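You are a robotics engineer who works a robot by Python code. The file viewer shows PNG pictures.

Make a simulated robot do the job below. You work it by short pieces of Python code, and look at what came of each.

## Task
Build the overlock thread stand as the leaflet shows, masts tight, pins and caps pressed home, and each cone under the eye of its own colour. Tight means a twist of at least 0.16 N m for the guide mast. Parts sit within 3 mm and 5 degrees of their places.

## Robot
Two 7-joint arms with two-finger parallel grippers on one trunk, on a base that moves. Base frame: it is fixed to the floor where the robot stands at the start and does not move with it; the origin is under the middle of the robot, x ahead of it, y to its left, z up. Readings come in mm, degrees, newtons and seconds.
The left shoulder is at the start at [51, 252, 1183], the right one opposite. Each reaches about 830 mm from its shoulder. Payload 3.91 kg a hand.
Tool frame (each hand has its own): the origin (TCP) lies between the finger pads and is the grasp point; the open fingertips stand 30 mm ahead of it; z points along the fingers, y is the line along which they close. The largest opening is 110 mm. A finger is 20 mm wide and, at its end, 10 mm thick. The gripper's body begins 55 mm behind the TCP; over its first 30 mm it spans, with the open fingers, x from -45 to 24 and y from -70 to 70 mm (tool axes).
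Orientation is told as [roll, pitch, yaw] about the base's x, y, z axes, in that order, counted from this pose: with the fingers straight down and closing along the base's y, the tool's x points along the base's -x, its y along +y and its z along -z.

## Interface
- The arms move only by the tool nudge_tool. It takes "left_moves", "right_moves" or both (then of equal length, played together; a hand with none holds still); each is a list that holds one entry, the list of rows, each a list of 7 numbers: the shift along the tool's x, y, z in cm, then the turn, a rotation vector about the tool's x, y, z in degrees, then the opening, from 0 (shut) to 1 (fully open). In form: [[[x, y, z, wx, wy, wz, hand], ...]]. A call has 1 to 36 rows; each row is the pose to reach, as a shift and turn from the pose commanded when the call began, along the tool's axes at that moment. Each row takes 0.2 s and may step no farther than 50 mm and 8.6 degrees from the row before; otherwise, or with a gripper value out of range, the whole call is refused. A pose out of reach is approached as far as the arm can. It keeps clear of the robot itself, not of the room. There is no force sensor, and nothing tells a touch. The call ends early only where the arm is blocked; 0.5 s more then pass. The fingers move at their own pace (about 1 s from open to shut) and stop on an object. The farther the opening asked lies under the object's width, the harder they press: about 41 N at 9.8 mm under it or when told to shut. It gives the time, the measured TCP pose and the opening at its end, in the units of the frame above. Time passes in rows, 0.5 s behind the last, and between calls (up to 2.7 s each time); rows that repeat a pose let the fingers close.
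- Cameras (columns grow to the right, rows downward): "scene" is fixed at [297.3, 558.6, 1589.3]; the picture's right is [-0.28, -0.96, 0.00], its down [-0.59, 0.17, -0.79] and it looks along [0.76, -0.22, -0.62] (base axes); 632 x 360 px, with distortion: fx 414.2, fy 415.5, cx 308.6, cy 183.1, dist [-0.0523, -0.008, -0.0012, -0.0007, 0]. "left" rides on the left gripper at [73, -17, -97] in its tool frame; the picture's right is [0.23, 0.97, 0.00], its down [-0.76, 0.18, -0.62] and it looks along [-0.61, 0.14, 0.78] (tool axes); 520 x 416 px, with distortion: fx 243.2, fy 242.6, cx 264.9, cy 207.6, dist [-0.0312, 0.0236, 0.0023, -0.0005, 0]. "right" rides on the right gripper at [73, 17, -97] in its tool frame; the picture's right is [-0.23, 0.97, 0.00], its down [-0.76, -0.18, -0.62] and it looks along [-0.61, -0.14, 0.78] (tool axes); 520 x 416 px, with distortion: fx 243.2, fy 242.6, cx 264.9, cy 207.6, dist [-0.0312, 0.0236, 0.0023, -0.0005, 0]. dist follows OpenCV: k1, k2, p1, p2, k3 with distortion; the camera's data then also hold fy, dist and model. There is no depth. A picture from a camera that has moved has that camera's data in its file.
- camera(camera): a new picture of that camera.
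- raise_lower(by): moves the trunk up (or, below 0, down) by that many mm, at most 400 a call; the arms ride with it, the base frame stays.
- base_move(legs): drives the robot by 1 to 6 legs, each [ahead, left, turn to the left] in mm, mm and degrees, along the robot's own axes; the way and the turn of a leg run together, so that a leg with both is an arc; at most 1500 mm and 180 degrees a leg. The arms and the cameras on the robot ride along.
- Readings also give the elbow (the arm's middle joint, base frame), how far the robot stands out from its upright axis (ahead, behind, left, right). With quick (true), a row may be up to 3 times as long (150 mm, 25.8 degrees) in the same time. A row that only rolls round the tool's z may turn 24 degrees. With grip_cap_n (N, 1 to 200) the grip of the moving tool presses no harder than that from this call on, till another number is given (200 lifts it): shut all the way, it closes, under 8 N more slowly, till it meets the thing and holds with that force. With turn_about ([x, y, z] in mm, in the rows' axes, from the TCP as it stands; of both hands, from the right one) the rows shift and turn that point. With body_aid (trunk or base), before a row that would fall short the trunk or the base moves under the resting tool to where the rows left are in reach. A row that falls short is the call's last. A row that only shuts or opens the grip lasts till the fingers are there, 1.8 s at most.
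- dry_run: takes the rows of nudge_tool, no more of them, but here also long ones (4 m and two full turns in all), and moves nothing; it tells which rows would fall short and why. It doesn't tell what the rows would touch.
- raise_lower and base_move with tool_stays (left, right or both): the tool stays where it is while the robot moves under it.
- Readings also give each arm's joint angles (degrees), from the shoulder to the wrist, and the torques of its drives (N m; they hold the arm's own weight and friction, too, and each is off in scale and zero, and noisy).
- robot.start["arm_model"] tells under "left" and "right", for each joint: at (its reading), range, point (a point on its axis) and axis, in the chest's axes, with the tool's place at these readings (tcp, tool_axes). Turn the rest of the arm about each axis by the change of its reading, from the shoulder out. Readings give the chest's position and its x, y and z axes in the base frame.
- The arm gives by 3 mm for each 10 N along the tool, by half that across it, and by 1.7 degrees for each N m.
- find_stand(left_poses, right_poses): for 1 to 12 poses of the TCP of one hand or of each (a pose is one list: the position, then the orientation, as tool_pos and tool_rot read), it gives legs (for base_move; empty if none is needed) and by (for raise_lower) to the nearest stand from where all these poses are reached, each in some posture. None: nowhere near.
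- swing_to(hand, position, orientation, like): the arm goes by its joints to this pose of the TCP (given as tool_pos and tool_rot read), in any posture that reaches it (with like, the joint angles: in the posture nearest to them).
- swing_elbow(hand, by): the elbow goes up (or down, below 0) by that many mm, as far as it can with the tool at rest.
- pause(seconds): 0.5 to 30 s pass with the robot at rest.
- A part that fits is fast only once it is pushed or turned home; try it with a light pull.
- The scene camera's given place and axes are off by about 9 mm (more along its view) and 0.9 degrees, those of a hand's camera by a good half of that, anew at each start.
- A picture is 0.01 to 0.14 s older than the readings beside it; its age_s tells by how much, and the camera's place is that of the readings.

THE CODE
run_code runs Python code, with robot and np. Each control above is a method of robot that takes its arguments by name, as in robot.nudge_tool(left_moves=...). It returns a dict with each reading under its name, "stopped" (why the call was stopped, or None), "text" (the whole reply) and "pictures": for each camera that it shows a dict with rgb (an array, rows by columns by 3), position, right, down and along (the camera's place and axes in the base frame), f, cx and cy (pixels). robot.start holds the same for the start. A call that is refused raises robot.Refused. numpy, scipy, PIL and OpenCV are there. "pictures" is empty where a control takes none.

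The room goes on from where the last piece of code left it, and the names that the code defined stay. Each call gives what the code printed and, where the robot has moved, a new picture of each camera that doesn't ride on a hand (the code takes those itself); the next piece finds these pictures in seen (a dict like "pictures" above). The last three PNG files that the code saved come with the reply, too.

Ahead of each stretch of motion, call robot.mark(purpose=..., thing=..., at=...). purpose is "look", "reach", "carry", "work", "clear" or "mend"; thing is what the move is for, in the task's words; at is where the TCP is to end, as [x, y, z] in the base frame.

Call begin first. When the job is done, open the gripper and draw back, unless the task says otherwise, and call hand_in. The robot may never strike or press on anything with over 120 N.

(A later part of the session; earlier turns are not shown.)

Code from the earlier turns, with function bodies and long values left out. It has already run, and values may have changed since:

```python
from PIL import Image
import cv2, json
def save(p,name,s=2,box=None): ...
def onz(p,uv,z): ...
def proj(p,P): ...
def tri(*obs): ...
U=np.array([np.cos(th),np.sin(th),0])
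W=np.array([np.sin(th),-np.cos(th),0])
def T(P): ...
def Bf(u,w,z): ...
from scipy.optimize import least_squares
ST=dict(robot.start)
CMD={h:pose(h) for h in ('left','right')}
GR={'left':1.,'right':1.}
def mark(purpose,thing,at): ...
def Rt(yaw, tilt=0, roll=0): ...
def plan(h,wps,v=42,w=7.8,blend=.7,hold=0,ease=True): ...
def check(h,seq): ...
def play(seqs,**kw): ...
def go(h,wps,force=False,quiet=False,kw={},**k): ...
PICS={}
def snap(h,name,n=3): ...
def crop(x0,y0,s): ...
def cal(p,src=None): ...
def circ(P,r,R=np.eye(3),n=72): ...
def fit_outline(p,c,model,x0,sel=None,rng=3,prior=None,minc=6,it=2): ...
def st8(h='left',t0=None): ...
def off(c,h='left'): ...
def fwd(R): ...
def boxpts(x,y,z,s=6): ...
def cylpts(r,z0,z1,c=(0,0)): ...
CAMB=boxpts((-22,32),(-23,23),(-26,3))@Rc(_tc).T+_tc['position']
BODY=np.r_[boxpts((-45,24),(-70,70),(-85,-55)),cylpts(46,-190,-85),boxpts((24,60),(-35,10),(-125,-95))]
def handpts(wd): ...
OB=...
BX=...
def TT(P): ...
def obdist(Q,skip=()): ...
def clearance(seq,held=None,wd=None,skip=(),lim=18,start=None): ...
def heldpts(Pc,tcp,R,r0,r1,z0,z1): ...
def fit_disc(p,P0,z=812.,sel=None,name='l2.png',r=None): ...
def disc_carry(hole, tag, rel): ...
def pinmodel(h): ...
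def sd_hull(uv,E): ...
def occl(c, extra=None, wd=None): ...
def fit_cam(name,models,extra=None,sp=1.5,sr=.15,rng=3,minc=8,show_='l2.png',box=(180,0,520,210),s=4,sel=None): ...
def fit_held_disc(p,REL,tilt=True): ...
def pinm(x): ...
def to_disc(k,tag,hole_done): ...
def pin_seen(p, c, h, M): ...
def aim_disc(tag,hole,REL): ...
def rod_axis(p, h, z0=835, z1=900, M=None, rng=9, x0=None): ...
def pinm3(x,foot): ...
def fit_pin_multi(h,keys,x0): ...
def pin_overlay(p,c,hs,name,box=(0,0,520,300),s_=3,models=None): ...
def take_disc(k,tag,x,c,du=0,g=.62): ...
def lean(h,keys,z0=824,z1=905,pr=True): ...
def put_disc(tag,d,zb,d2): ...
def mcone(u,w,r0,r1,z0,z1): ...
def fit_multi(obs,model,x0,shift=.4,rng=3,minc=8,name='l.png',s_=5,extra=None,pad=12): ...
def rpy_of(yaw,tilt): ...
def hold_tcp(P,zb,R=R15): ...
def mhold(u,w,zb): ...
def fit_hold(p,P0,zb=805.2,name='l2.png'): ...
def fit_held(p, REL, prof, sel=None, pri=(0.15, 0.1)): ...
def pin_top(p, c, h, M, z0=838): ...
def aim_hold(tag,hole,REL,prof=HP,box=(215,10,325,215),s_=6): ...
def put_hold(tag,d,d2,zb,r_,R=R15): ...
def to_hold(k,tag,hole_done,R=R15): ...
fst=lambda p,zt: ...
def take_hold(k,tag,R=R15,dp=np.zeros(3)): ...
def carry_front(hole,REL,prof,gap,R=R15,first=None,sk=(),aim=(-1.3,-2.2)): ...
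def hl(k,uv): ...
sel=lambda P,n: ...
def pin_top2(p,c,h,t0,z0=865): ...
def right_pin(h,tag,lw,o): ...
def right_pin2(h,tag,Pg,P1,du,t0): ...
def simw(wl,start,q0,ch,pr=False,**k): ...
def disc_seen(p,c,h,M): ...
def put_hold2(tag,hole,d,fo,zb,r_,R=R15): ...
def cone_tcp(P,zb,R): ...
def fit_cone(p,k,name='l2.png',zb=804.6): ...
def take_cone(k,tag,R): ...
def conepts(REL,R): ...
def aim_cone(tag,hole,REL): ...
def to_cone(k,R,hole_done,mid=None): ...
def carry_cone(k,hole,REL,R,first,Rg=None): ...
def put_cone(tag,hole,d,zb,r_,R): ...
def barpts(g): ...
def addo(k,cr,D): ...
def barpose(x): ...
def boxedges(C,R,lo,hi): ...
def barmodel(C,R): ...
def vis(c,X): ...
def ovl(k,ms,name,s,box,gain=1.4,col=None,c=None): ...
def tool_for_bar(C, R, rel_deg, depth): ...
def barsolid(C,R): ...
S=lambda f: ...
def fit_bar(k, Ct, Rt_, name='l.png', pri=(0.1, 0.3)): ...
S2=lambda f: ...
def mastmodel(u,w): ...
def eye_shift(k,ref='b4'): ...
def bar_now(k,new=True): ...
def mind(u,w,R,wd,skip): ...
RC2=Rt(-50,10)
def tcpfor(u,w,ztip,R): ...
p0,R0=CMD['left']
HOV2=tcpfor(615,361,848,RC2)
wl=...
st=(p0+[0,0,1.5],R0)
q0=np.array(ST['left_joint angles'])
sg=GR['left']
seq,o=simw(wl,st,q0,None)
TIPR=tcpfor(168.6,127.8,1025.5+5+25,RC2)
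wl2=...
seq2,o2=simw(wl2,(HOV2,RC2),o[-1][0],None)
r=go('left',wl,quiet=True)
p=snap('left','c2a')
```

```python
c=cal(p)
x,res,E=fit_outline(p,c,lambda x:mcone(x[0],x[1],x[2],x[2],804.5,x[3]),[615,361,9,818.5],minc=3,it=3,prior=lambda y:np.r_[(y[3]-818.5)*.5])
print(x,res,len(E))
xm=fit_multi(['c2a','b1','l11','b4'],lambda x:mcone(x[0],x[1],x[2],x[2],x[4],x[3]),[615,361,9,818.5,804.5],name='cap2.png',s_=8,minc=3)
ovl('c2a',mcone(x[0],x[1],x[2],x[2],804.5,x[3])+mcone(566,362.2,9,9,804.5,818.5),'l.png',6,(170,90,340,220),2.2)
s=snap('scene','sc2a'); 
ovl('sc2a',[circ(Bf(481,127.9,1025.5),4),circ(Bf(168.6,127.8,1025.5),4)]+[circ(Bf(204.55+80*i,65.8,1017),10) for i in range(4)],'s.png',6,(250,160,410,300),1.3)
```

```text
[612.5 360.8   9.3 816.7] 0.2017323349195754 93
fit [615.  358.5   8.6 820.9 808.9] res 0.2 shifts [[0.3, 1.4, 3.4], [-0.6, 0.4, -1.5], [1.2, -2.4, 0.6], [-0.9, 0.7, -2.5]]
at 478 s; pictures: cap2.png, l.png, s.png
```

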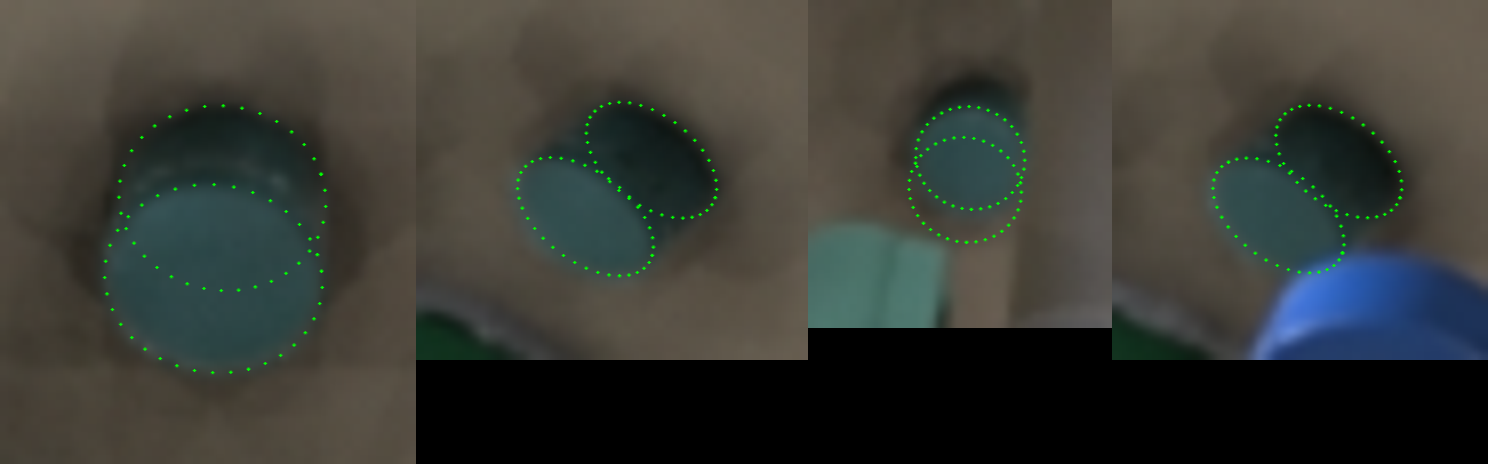

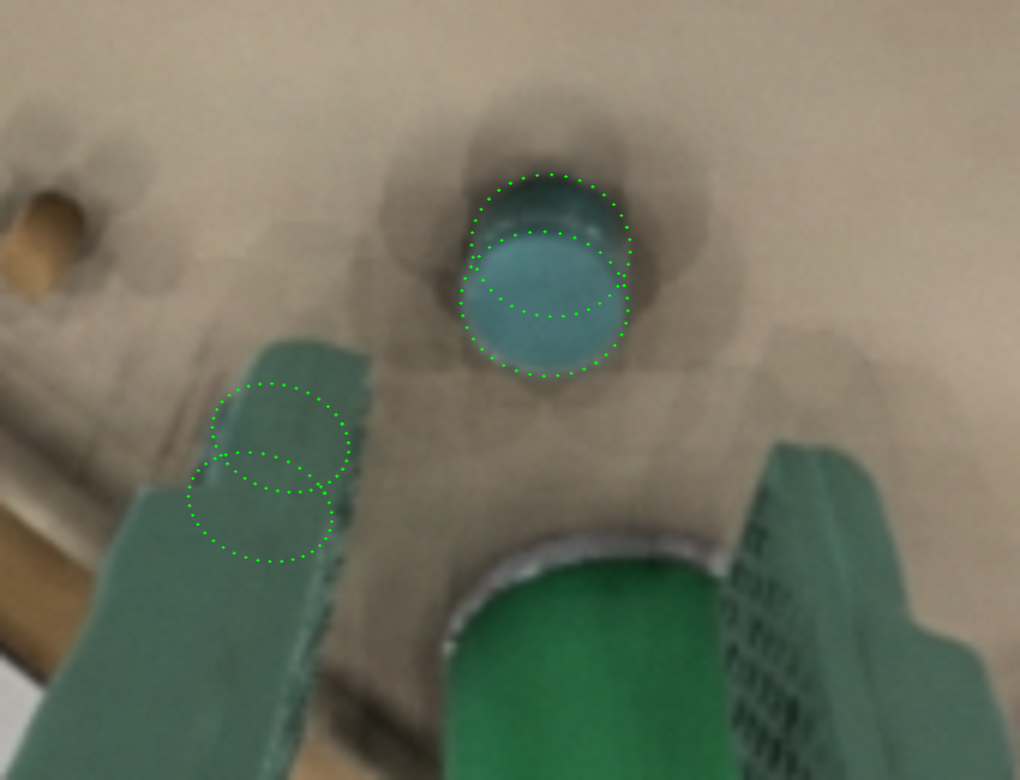

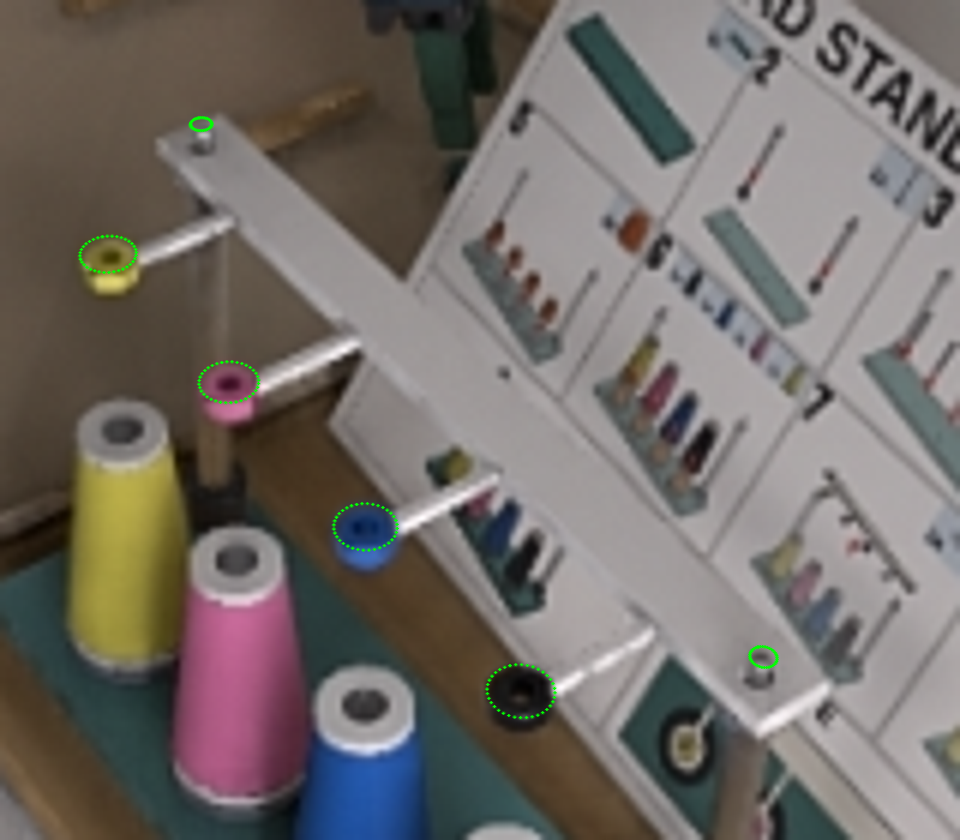

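```python
def topblob(k,P0,rr=9,show=None):
    p=PICS[k]; c=cal(p); uv=proj(c,circ(P0,rr+4)); a=np.floor(uv.min(0)).astype(int)-2; b=np.ceil(uv.max(0)).astype(int)+2
    I=p['rgb'][a[1]:b[1],a[0]:b[0]].astype(np.float32); S=6
    J=cv2.resize(I,None,fx=S,fy=S,interpolation=cv2.INTER_CUBIC)
    f=(J[...,1]+J[...,2])/2-0.75*J[...,0]   # teal and bright
    c0=((proj(c,P0[None])[0]-a+.5)*S).astype(int); top=np.median(f[c0[1]-8:c0[1]+8,c0[0]-8:c0[0]+8]); bg=np.median(np.r_[f[0],f[-1],f[:,0],f[:,-1]])
    M=(f>bg+(top-bg)*.62).astype(np.uint8); n,L=cv2.connectedComponents(M); M=(L==L[c0[1],c0[0]]).astype(np.uint8)
    cnt=max(cv2.findContours(M,cv2.RETR_EXTERNAL,cv2.CHAIN_APPROX_NONE)[0],key=len)[:,0].astype(float); E=(cnt+.5)/S-.5+a
    z=P0[2]; Q=np.array([onz(c,e,z) for e in E[::3]])
    r=least_squares(lambda y:np.hypot(Q[:,0]-y[0],Q[:,1]-y[1])-y[2],[P0[0],P0[1],9],loss='cauchy',f_scale=.3)
    C=np.array([r.x[0],r.x[1],z])
    if show is not None:
        K=np.clip(J*1.8,0,255).astype(np.uint8); K[cnt[:,1].astype(int),cnt[:,0].astype(int)]=(255,0,0); show.append(cv2.resize(K,(260,260)))
    return c,proj(c,C[None])[0],T(C),r.x[2]
sh=[];obs=[]
for k in ['c2a','b1','b4','l10','l11','l9','k2a']:
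    try:
        c_,uv,C,r_=topblob(k,Bf(613.5,360.5,817.5),show=sh); obs.append((c_,uv)); print(k,C.round(1),round(r_,2),T(c_['position']).round())
    except Exception as e: print(k,e)
Image.fromarray(np.concatenate(sh,1)).save('l.png')
X,rs=tri(*obs[:6]); print(T(X),rs)
```

```text
c2a [613.1 360.  817.5] 8.78 [676. 295. 957.]
b1 [612.6 359.9 817.5] 8.72 [752. 190. 970.]
b4 [613.7 359.1 817.5] 9.0 [747. 187. 978.]
l10 [612.1 359.3 817.5] 8.22 [ 503.  301. 1100.]
l11 [612.6 359.  817.5] 8.17 [ 503.  301. 1100.]
l9 [611.6 360.  817.5] 7.31 [ 501.  297. 1145.]
k2a [605.6 355.3 817.5] 12.28 [ 595.   76. 1032.]
[612.6 359.9 816.8] [0.5, 0.6, 0.5, 0.5, 0.7, 0.7]
at 478 s; pictures: l.png
```

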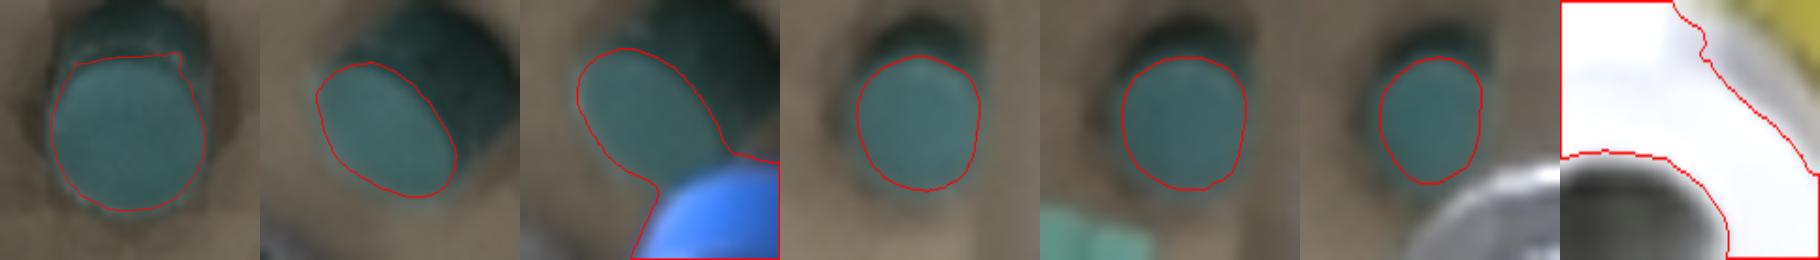

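```python
OB['cap2']=(612.6,360.2,9,9,803,817)
G2=tcpfor(612.6,360.3,808.6,RC2)+off(c)
print(T(off(c)+Bf(0,0,0)))
seq=plan('left',[(G2,RC2,.30,16)]); clearance(seq,lim=15)
mark('reach','cap',G2)
t_free=np.array(ST['left_joint torques'])
r=play({'left':seq}); print(r['stopped']); st8(t0=t_free)
p=snap('left','c2b'); c=cal(p)
sh=[]; print(topblob('c2b',Bf(612.6,360.2,816.8),show=sh)[2:]); print('tip',T(c['tp']+30*c['tR'][:,2]))
ovl('c2b',mcone(612.6,360.2,9,9,804.5,816.8),'l.png',6,(190,100,340,220),2.2)
```

```text
[ 0.2 -1.8  1. ]
near: {'fing-cap2': (6.4, 3)}
None
T [616.9 357.2 839.1] err [ 0.1  2.  -0.1] rot [ 0.2  0.3 -0.1] fk [-0.8  1.2  0.2] w 33.6 tau [18.72, 3.53, 7.5, 0.55, 0.01, 0.2, 0.09] F [-0.4  0.8 -2.1] q7 -10.5
(array([613.7, 361. , 816.8]), np.float64(9.10414313562334))
tip [612.6 360.6 809.6]
at 479 s; pictures: scene, l.png
```

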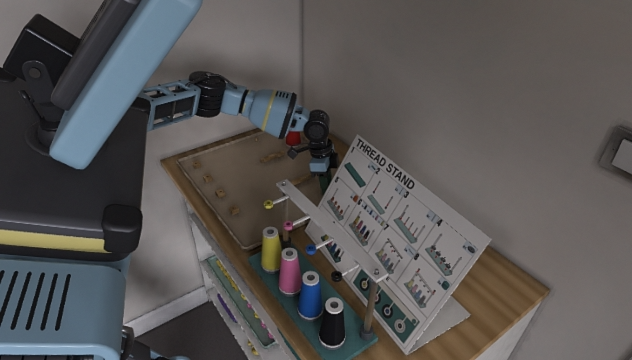

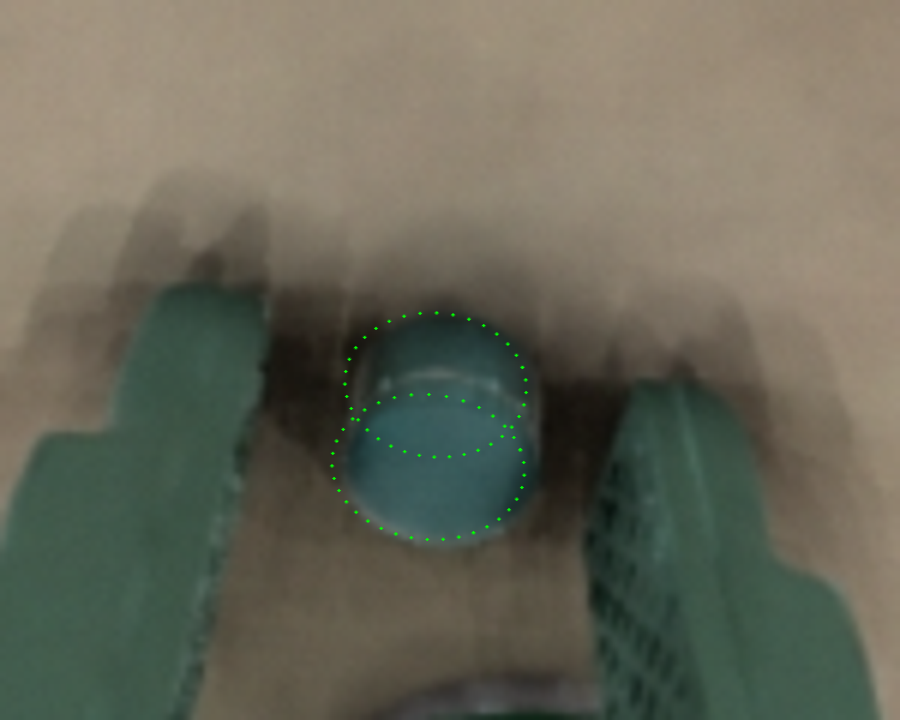

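```python
G2b=G2+0.7*U+0.4*W+[0,0,-1.2]
r=play({'left':[(G2b,RC2,.26),(G2b,RC2,0.)]}); print(r['stopped']); st8(t0=t_free)
p=snap('left','c2c'); c=cal(p)
sh=[]; print(topblob('c2c',Bf(613,360.6,816.8),show=sh)[2:]); print('tip',T(c['tp']+30*c['tR'][:,2]))
ovl('c2c',mcone(613.2,360.8,9,9,804.5,816.8),'l.png',8,(210,110,320,210),2.2)
```

```text
None
T [615.8 356.4 837.9] err [-1.7  0.9 -0.1] rot [ 0.2  0.3 -0.1] fk [-0.7  1.1  0.2] w 16.8 tau [18.75, 3.44, 6.86, 0.18, 0.08, -0.04, 0.1] F [ 0.1 -0.4 -1.9] q7 -10.6
(array([616.1, 356.1, 816.8]), np.float64(5.168204333423141))
tip [611.4 359.9 808.1]
at 480 s; pictures: scene, l.png
```

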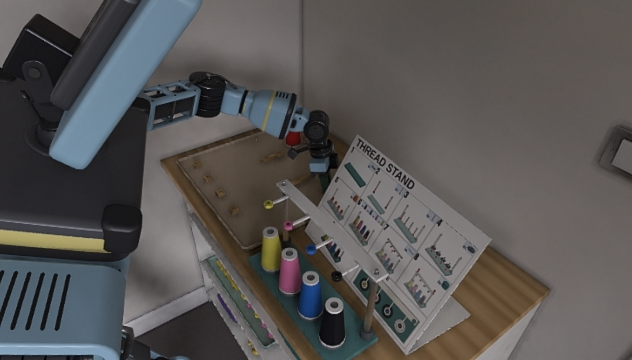

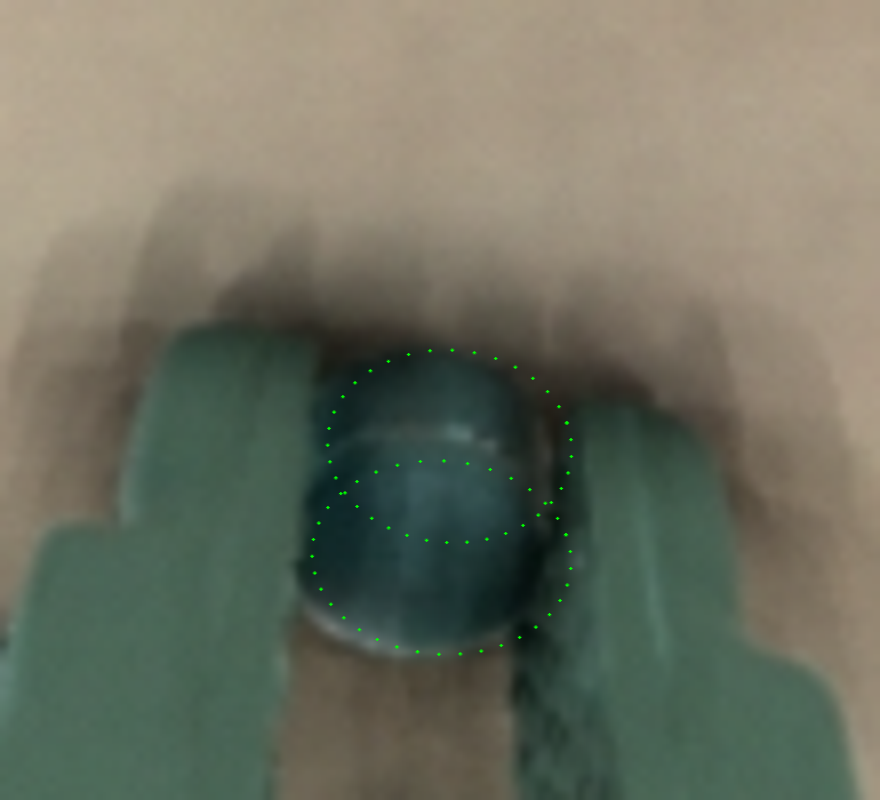

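```python
def capm(C,R=np.eye(3),h=12.6,r=9): return [circ(C,r,R),circ(C+h*R[:,2],r,R)]
def fitcap_inhand(k,C0,name='l.png'):
    p=PICS[k]; c=cal(p); f=fwd(c['tR']); l=c['tR'][:,1]
    sl=lambda P,n:np.abs(n[:,1])>0.55
    m=lambda x:capm(C0+x[0]*f+x[1]*l,h=x[2])
    x,res,E=fit_outline(p,c,m,[0,0,12.6],sel=sl,prior=lambda y:np.r_[y[:2]*.05,(y[2]-12.6)*.3],minc=3,it=3)
    C=C0+x[0]*f+x[1]*l; print('cap',T(C).round(2),x.round(2),round(res,2),len(E),'REL',(c['tR'].T@(C-c['tp'])).round(2))
    if name: ovl(k,m(x),name,8,(210,110,320,210),2.2)
    return c['tR'].T@(C-c['tp'])
print(fwd(RC2)@U,fwd(RC2)@W)
RELb=fitcap_inhand('c2b',Bf(613.5,361,804.5),None)
REL=fitcap_inhand('c2c',Bf(612.4,359.8,804.5))
OB.pop('cap2',None)
TR=Bf(168.6,127.8,1025.5); TL=Bf(481.0,127.9,1025.5)
HR=TR+[0,0,19]-RC2@REL
pg=CMD['left'][0]
wl=[(pg+[0,0,50],RC2,0,25),(pg+[0,0,110]-22*fwd(RC2),RC2,0),(Bf(600,230,1060),RC2,0),(Bf(480,150,1105),RC2,0),(HR+[0,0,22]+60*U,RC2,0),(HR,RC2,0,25)]
seq=plan('left',wl); held=np.concatenate(capm(np.zeros(3)))@RC2+REL
clearance(seq,held=held,wd=18,lim=30); print(len(seq),check('left',seq)); print(T(HR))
```

```text
-0.766044443118978 0.6427876096865393
cap [613.6 360.9 804.5] [-0.1 -0.  13.3] 0.14 63 REL [ 1.4  0.9 35. ]
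cap [612.  359.5 804.5] [ 0.1 -0.5 11.8] 0.18 50 REL [ 1.3  0.1 33.4]
near: {'held-tipR': (19.2, 20), 'body-green': (20.7, 0), 'fing-cap1': (21.1, 0), 'fing-tipR': (22.0, 20), 'held-bar': (27.5, 20), 'fing-bar': (29.4, 20)}
21 every row is in reach
[ 172.   124.8 1077.6]
at 480 s; pictures: scene, l.png
```

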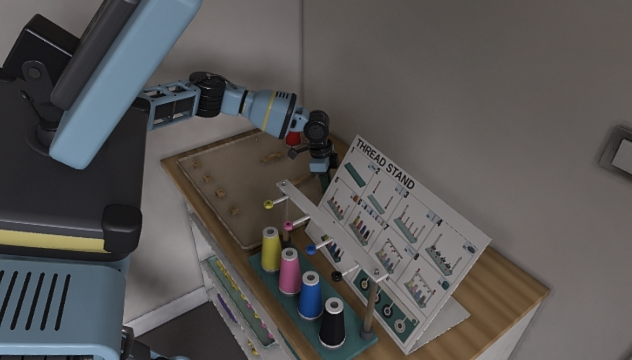

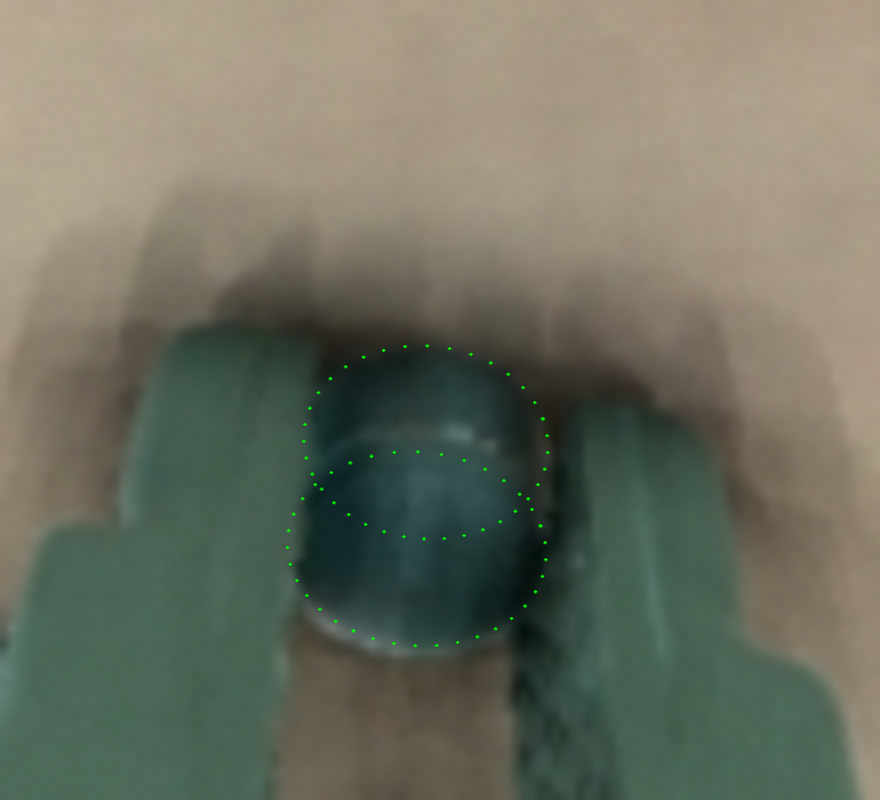

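```python
mark('carry','cap',HR-[0,0,27])
r=play({'left':seq}); print(r['stopped']); st8()
p=snap('left','c2d'); c=cal(p); s=snap('scene','sc2d')
def tipm(P,r=4,h=8.7): return [circ(P,r),circ(P-[0,0,h],r),circ(P-[0,0,h],4.9)]
ovl('c2d',capm(c['tp']+c['tR']@REL)+tipm(TR),'l.png',7,(200,80,330,210),1.3)
ovl('c2d',[],'l2.png',7,(200,80,330,210),1.3)
ovl('sc2d',capm(c['tp']+c['tR']@REL)+tipm(TR),'s.png',14,(350,235,410,290),1.5)
```

```text
None
T [ 172.5  125.1 1077.5] err [ 0.5  0.3 -0.1] rot [ 0.2  0.3 -0.1] fk [ 0.6 -0.6  0.8] w 16.8 tau [20.68, 2.12, 7.58, -0.33, -0.08, 0.12, 0.17] F  q7 42.8
at 484 s; pictures: scene, l.png, l2.png, s.png
```

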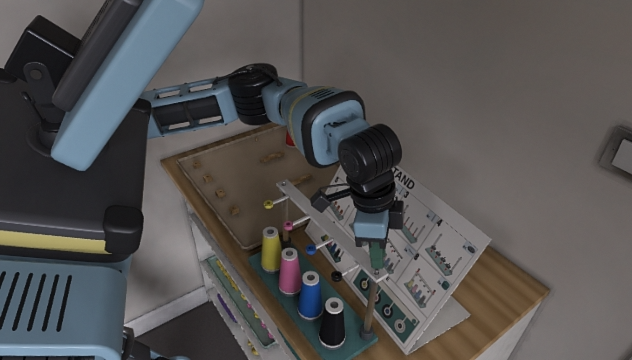

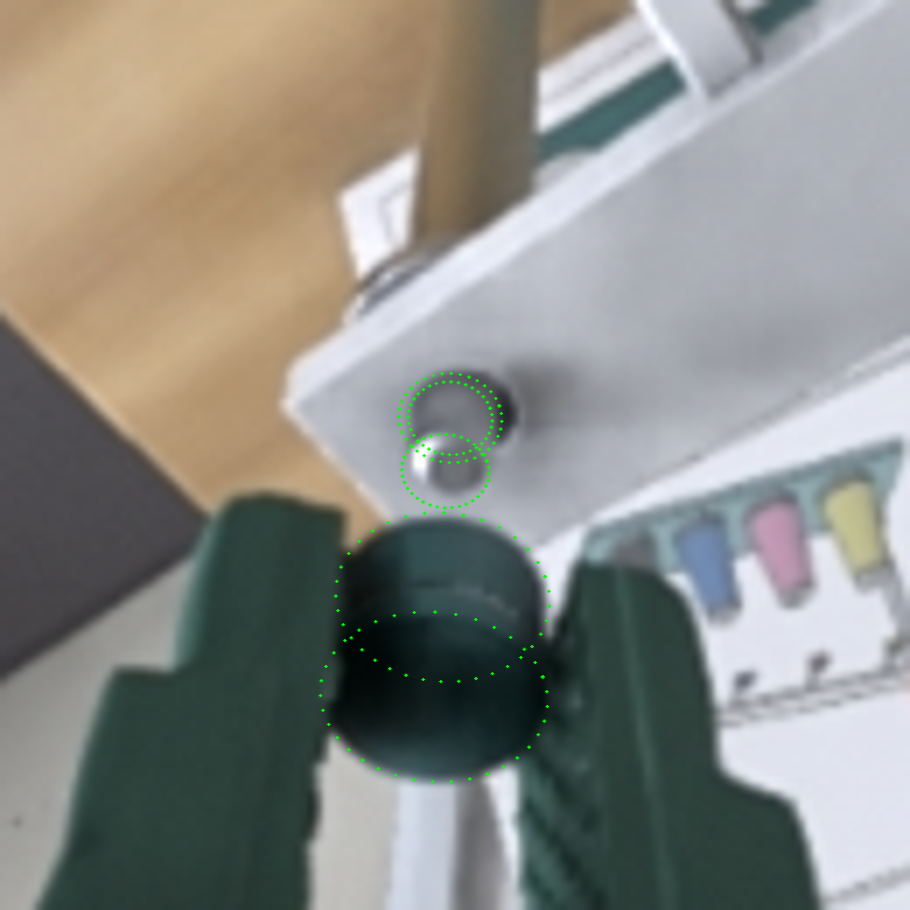

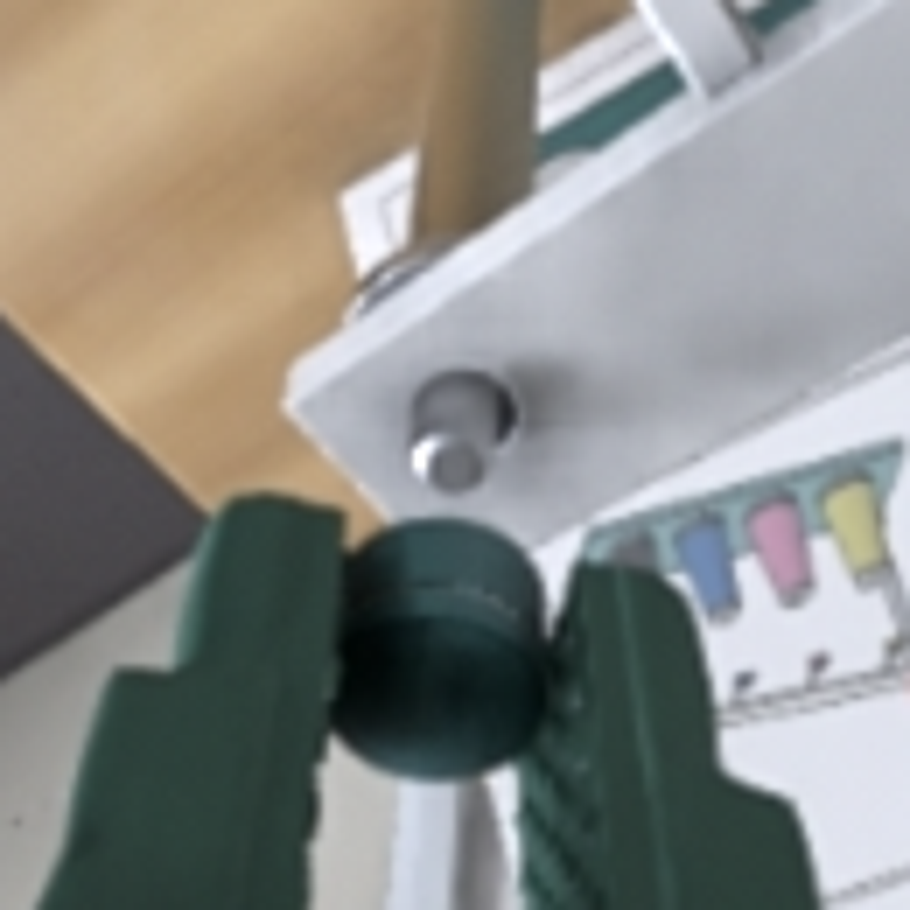

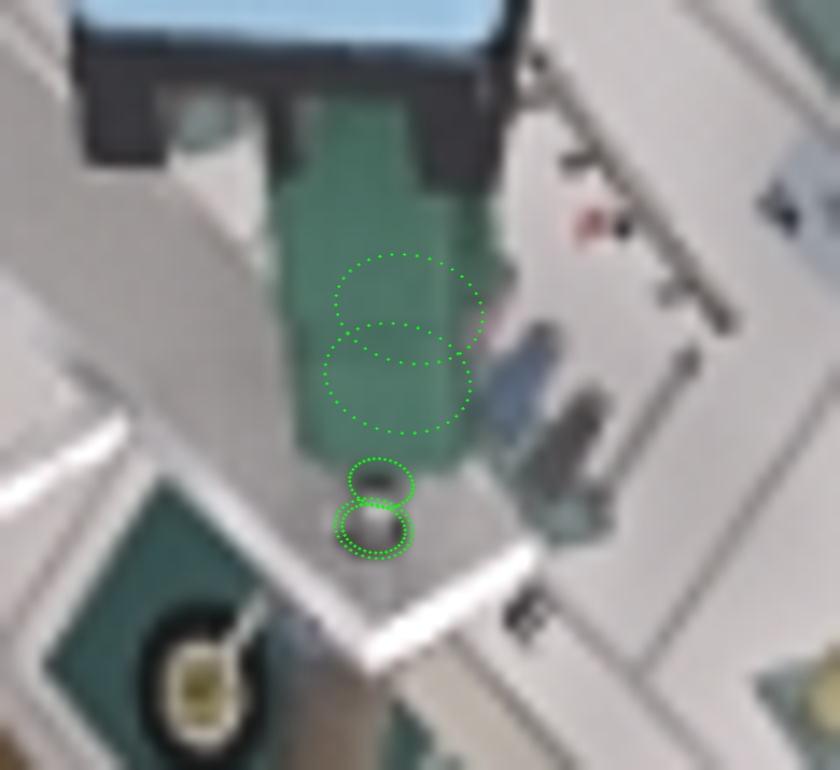

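```python
px=crop(200,80,7)
f=fwd(c['tR']); l=c['tR'][:,1]
Cc=c['tp']+c['tR']@REL
for z in (1024.5,1025.5,1026.5):
    Q=onz(c,px(456,463),z); print('top',z,T(Q).round(2),'f',((Q-Cc)@f).round(2),'l',((Q-Cc)@l).round(2))
for z in (1016,1017):
    Q=onz(c,px(465,413),z); print('hole',z,T(Q).round(2),'f',((Q-Cc)@f).round(2),'l',((Q-Cc)@l).round(2))
REL2=fitcap_inhand('c2d',Cc,'l.png')
# finger outline in the scene picture
def seg(a,b,n=12): return np.linspace(a,b,n)
fm=[seg([x_,-18.4,z0],[x_,-18.4,z1])@c['tR'].T+c['tp'] for x_,z0,z1 in ((10,0,30),(-10,0,30),(0,0,30))]+[seg([-10,-18.4,30],[10,-18.4,30])@c['tR'].T+c['tp']]
a=ovl('sc2d',fm+[circ(TR,2.6),circ(TR-[0,0,8.7],4.9)],None,18,(360,240,400,285),1.5); b=ovl('sc2d',[],None,18,(360,240,400,285),1.5)
Image.fromarray(np.concatenate([a,b],1)).save('s.png')
```

```text
top 1024.5 [ 169.5  128.2 1024.5] f -0.26 l 0.25
top 1025.5 [ 170.   127.7 1025.5] f -0.93 l 0.15
top 1026.5 [ 170.4  127.2 1026.5] f -1.6 l 0.04
hole 1016 [ 169.8  128.6 1016. ] f -0.27 l 0.75
hole 1017 [ 170.2  128.1 1017. ] f -0.9 l 0.65
cap [ 168.9  128.6 1044.4] [ 0.5  0.1 12.1] 0.01 64 REL [ 0.8  0.1 33.5]
at 484 s; pictures: l.png, s.png
```

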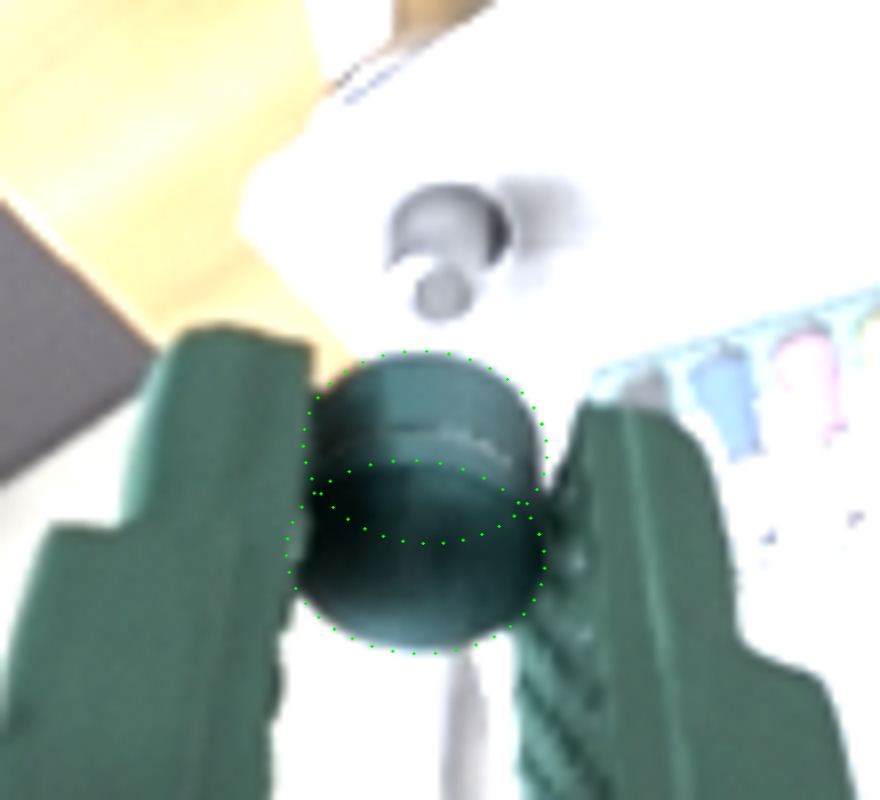

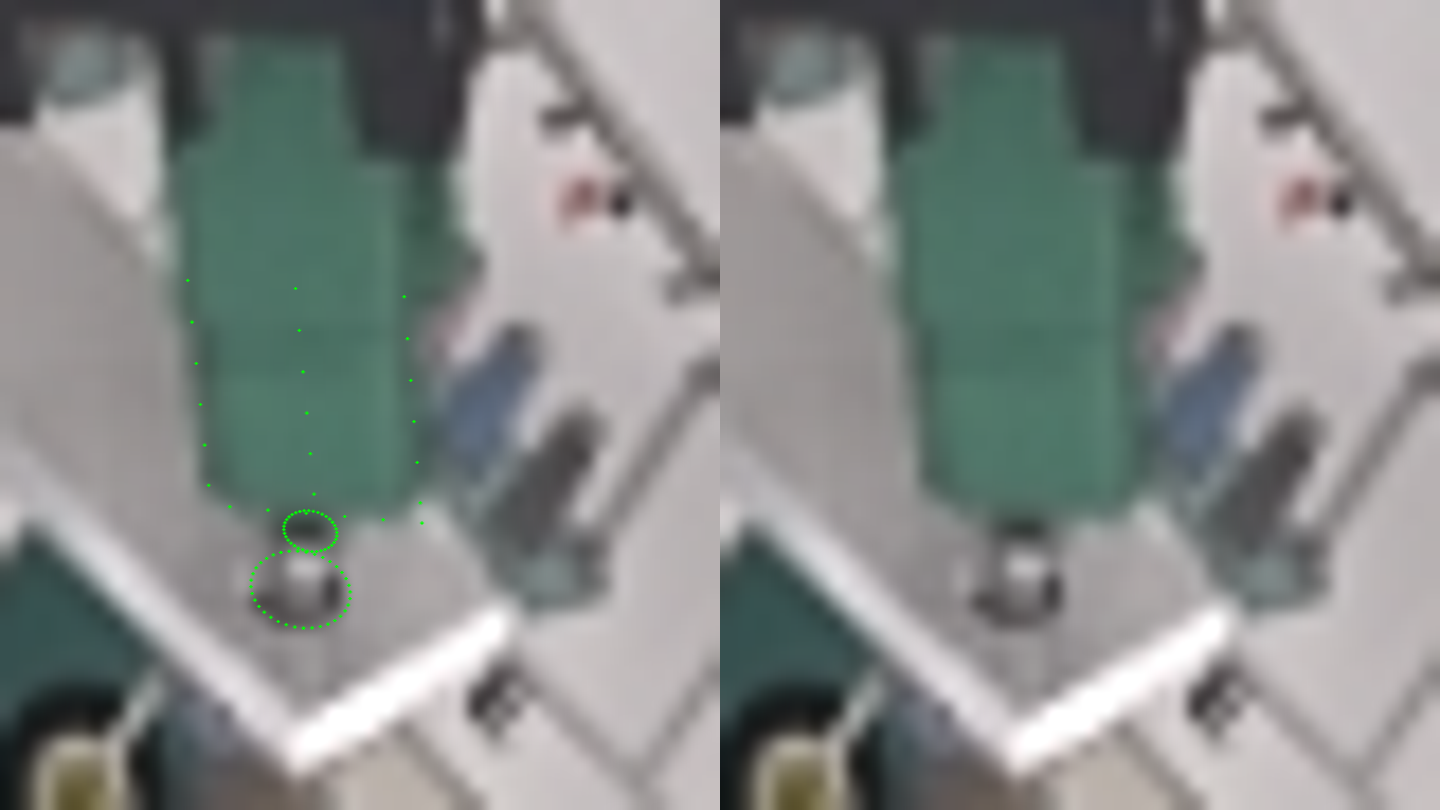

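```python
REL=REL2
pn=CMD['left'][0]-1.0*f+0.1*l+[0,0,-16]
r=go('left',[(pn,RC2,0,8)],quiet=True); print(r['stopped']); st8()
t0=np.array(ST['left_joint torques'])
p=snap('left','c2e'); c=cal(p); s=snap('scene','sc2e')
Cc=c['tp']+c['tR']@REL; print(T(Cc))
ax=lambda z:np.array([Cc[0],Cc[1],z])
a=ovl('c2e',capm(Cc)[:1]+[circ(ax(1016.6),4),circ(ax(1016.6),4.9)],None,9,(225,110,305,200),1.3); b=ovl('c2e',[],None,9,(225,110,305,200),1.3)
Image.fromarray(np.concatenate([a,b],1)).save('l.png')
fm=[seg([x_,-18.4,z0],[x_,-18.4,z1])@c['tR'].T+c['tp'] for x_,z0,z1 in ((10,0,30),(-10,0,30),(0,0,30))]+[seg([-10,-18.4,30],[10,-18.4,30])@c['tR'].T+c['tp']]
ovl('sc2e',fm,'s.png',18,(360,240,400,285),1.5)
```

```text
None
T [ 171.4  125.9 1061.7] err [-1.5  1.6  0.1] rot [ 0.2  0.3 -0.1] fk [-0.4  0.9  0.4] w 16.8 tau [20.34, 2.26, 7.54, -0.29, -0.14, 0.05, 0.15] F  q7 43.2
[ 167.7  129.6 1028.6]
at 486 s; pictures: scene, l.png, s.png
```

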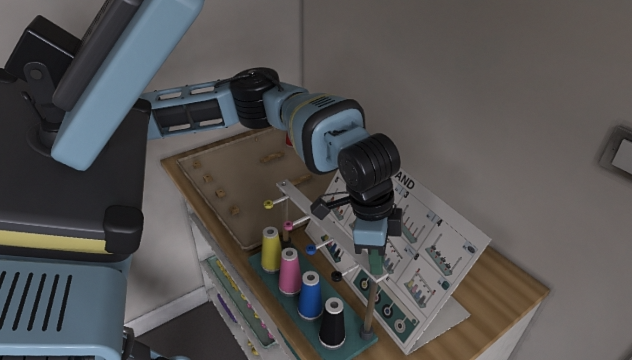

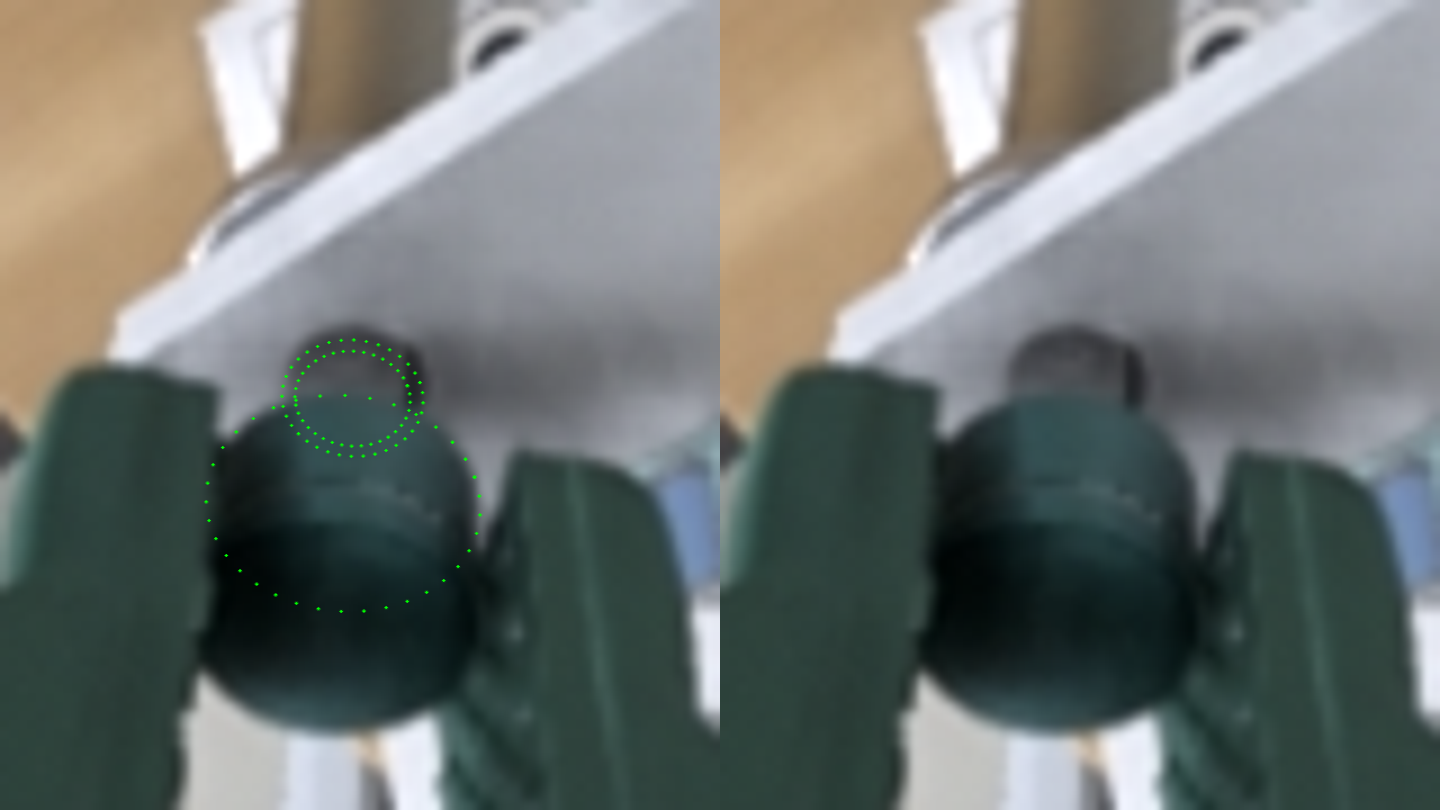

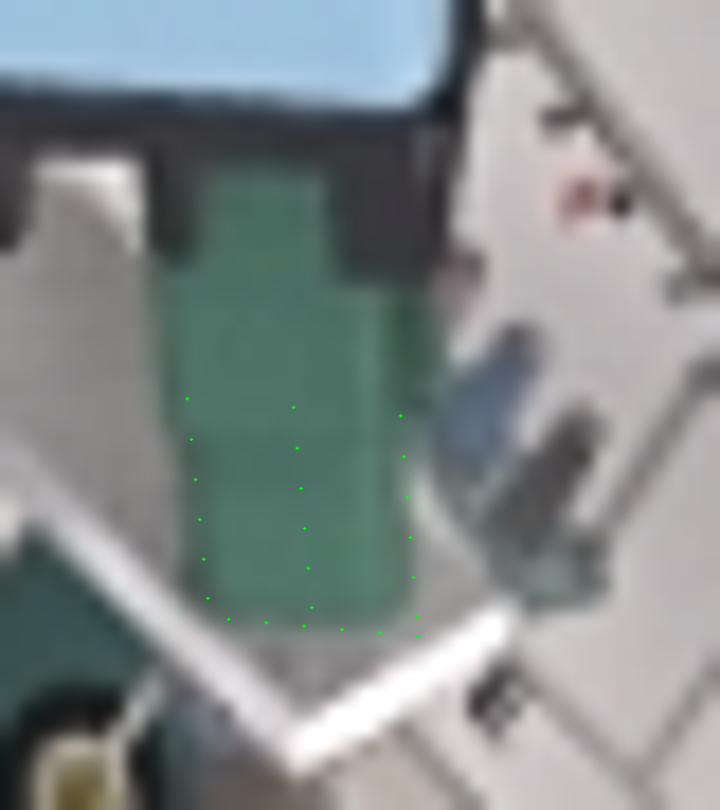

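```python
def capview(k,zb=1016.6,name='l.png'):
    p=snap('left',k); c=cal(p); Cc=c['tp']+c['tR']@REL; print('cap bottom',T(Cc).round(1))
    ax=lambda z:np.array([Cc[0],Cc[1],z])
    a=ovl(k,capm(Cc)[:1]+[circ(ax(zb),4),circ(ax(zb),4.9)],None,9,(225,110,305,200),1.3); b=ovl(k,[],None,9,(225,110,305,200),1.3)
    Image.fromarray(np.concatenate([a,b],1)).save(name); return c
pn=CMD['left'][0]-1.5*f-0.5*l+[0,0,-1]
r=play({'left':[(pn,RC2,0)]}); print(r['stopped']); st8(t0=t0)
c=capview('c2f')
```

```text
None
T [ 173.6  124.3 1060.1] err [-0.1  1.4 -0.5] rot [ 0.2  0.3 -0.1] fk [-0.2  1.3 -0.1] w 16.8 tau [20.87, 2.34, 7.7, -0.88, -0.06, -0.03, 0.04] F [ 0.6 -0.3  1.1] q7 43.5
cap bottom [ 169.7  128.  1027.3]
at 486 s; pictures: scene, l.png
```

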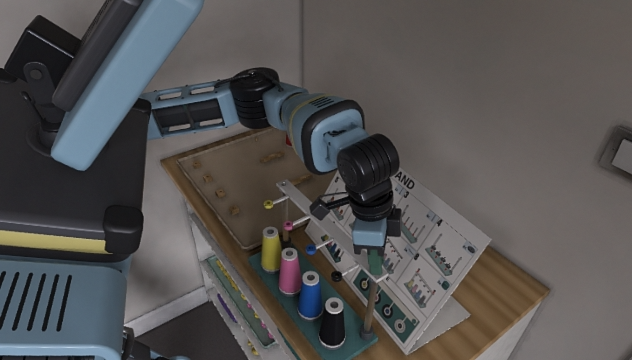

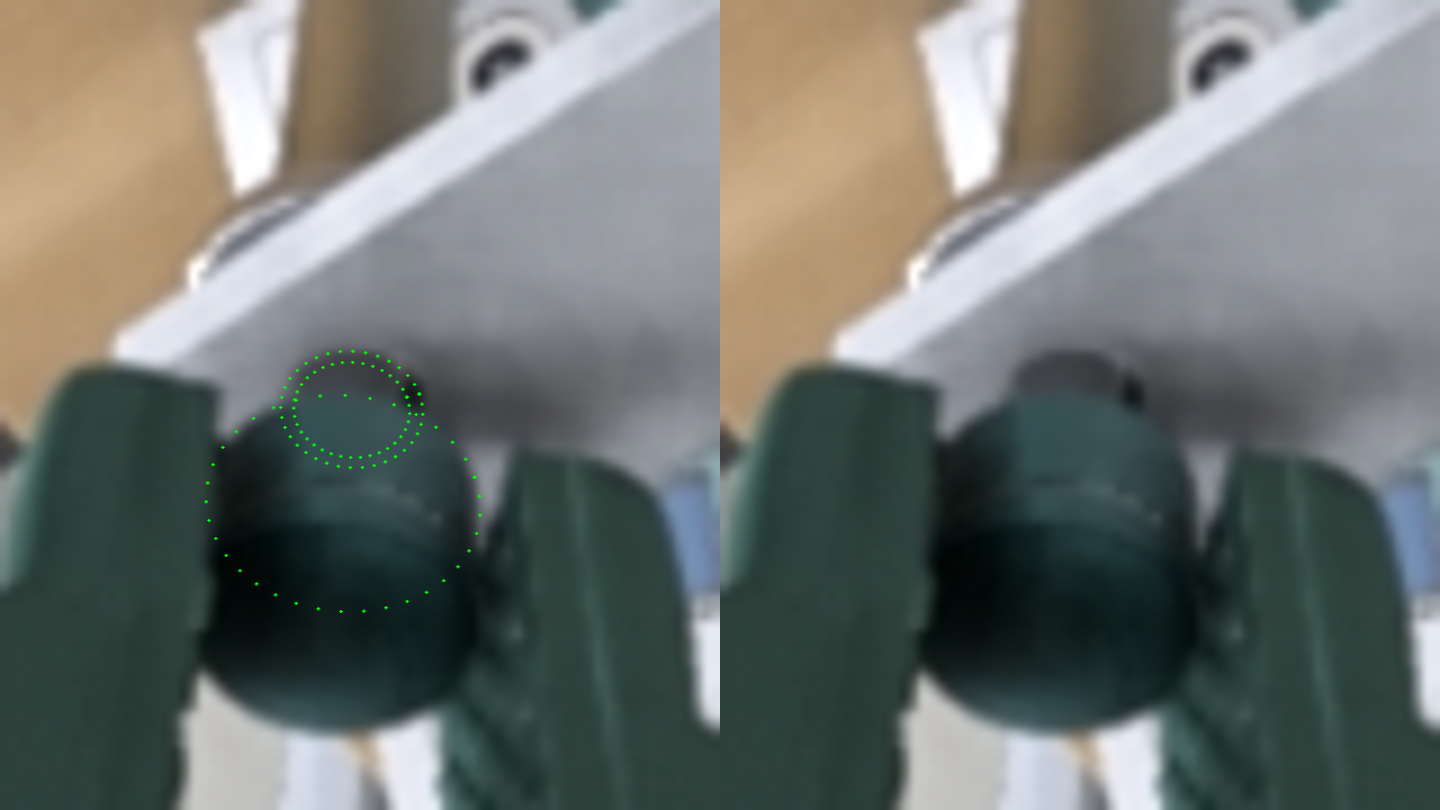

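```python
t0=np.array(ST['left_joint torques']); pa=CMD['left'][0]-0.3*l
mark('work','cap',pa+[0,0,-11])
r=play({'left':[(pa+[0,0,-z],RC2,0) for z in (2.5,5,7)]}); print(r['stopped']); st8(t0=t0)
c=capview('c2g')
```

```text
None
T [ 172.7  124.5 1053.6] err [-0.8  1.7 -0. ] rot [-0.2  0.2  0.1] fk [-1.1  0.9  0.4] w 16.8 tau [19.0, 1.32, 7.27, 0.43, 0.35, -0.21, 0.1] F [ 0.6 -2.1 -2.9] q7 43.9
cap bottom [ 169.   127.9 1020.6]
at 487 s; pictures: scene, l.png
```

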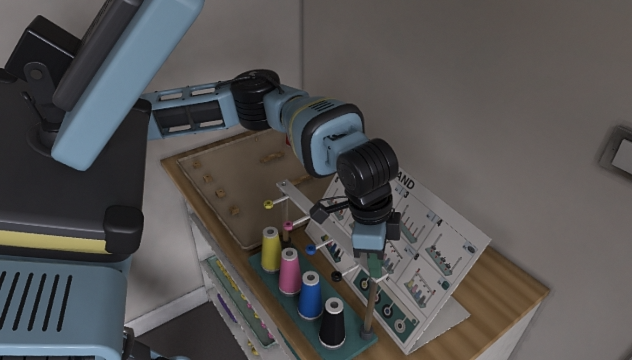

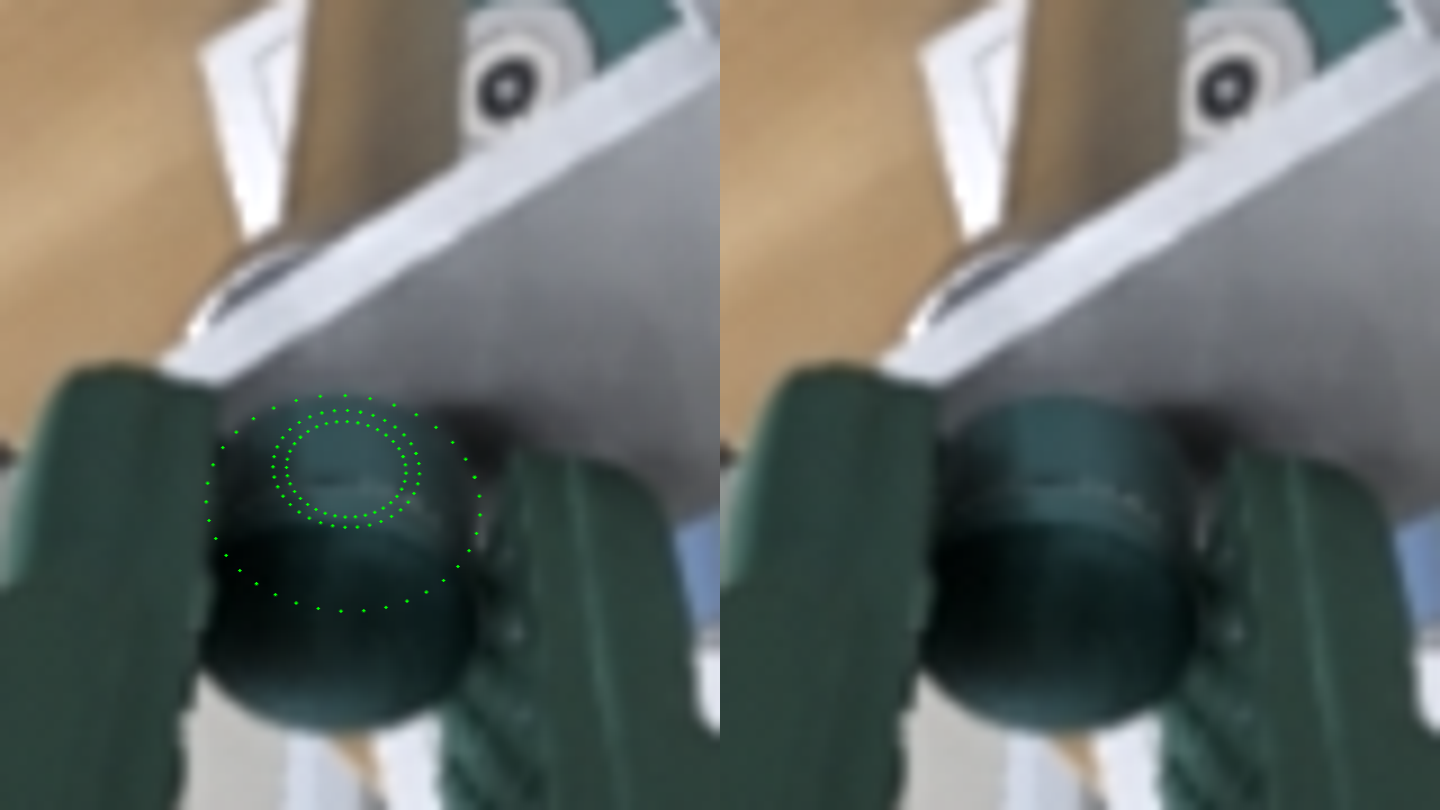

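```python
r=play({'left':[(pa+[0,0,-z],RC2,0) for z in (10,13,15)]}); print(r['stopped']); st8(t0=t0)
c=capview('c2h')
```

```text
None
T [ 172.9  123.1 1048.4] err [-0.7  0.4  2.8] rot [-0.2  0.4  0.1] fk [-0.9  1.3  3.9] w 16.8 tau [16.04, 1.01, 5.1, 0.6, 0.58, -0.38, 0.15] F [ 0.8 -2.4 -9.2] q7 44.1
cap bottom [ 168.9  127.1 1015.1]
at 488 s; pictures: scene, l.png
```

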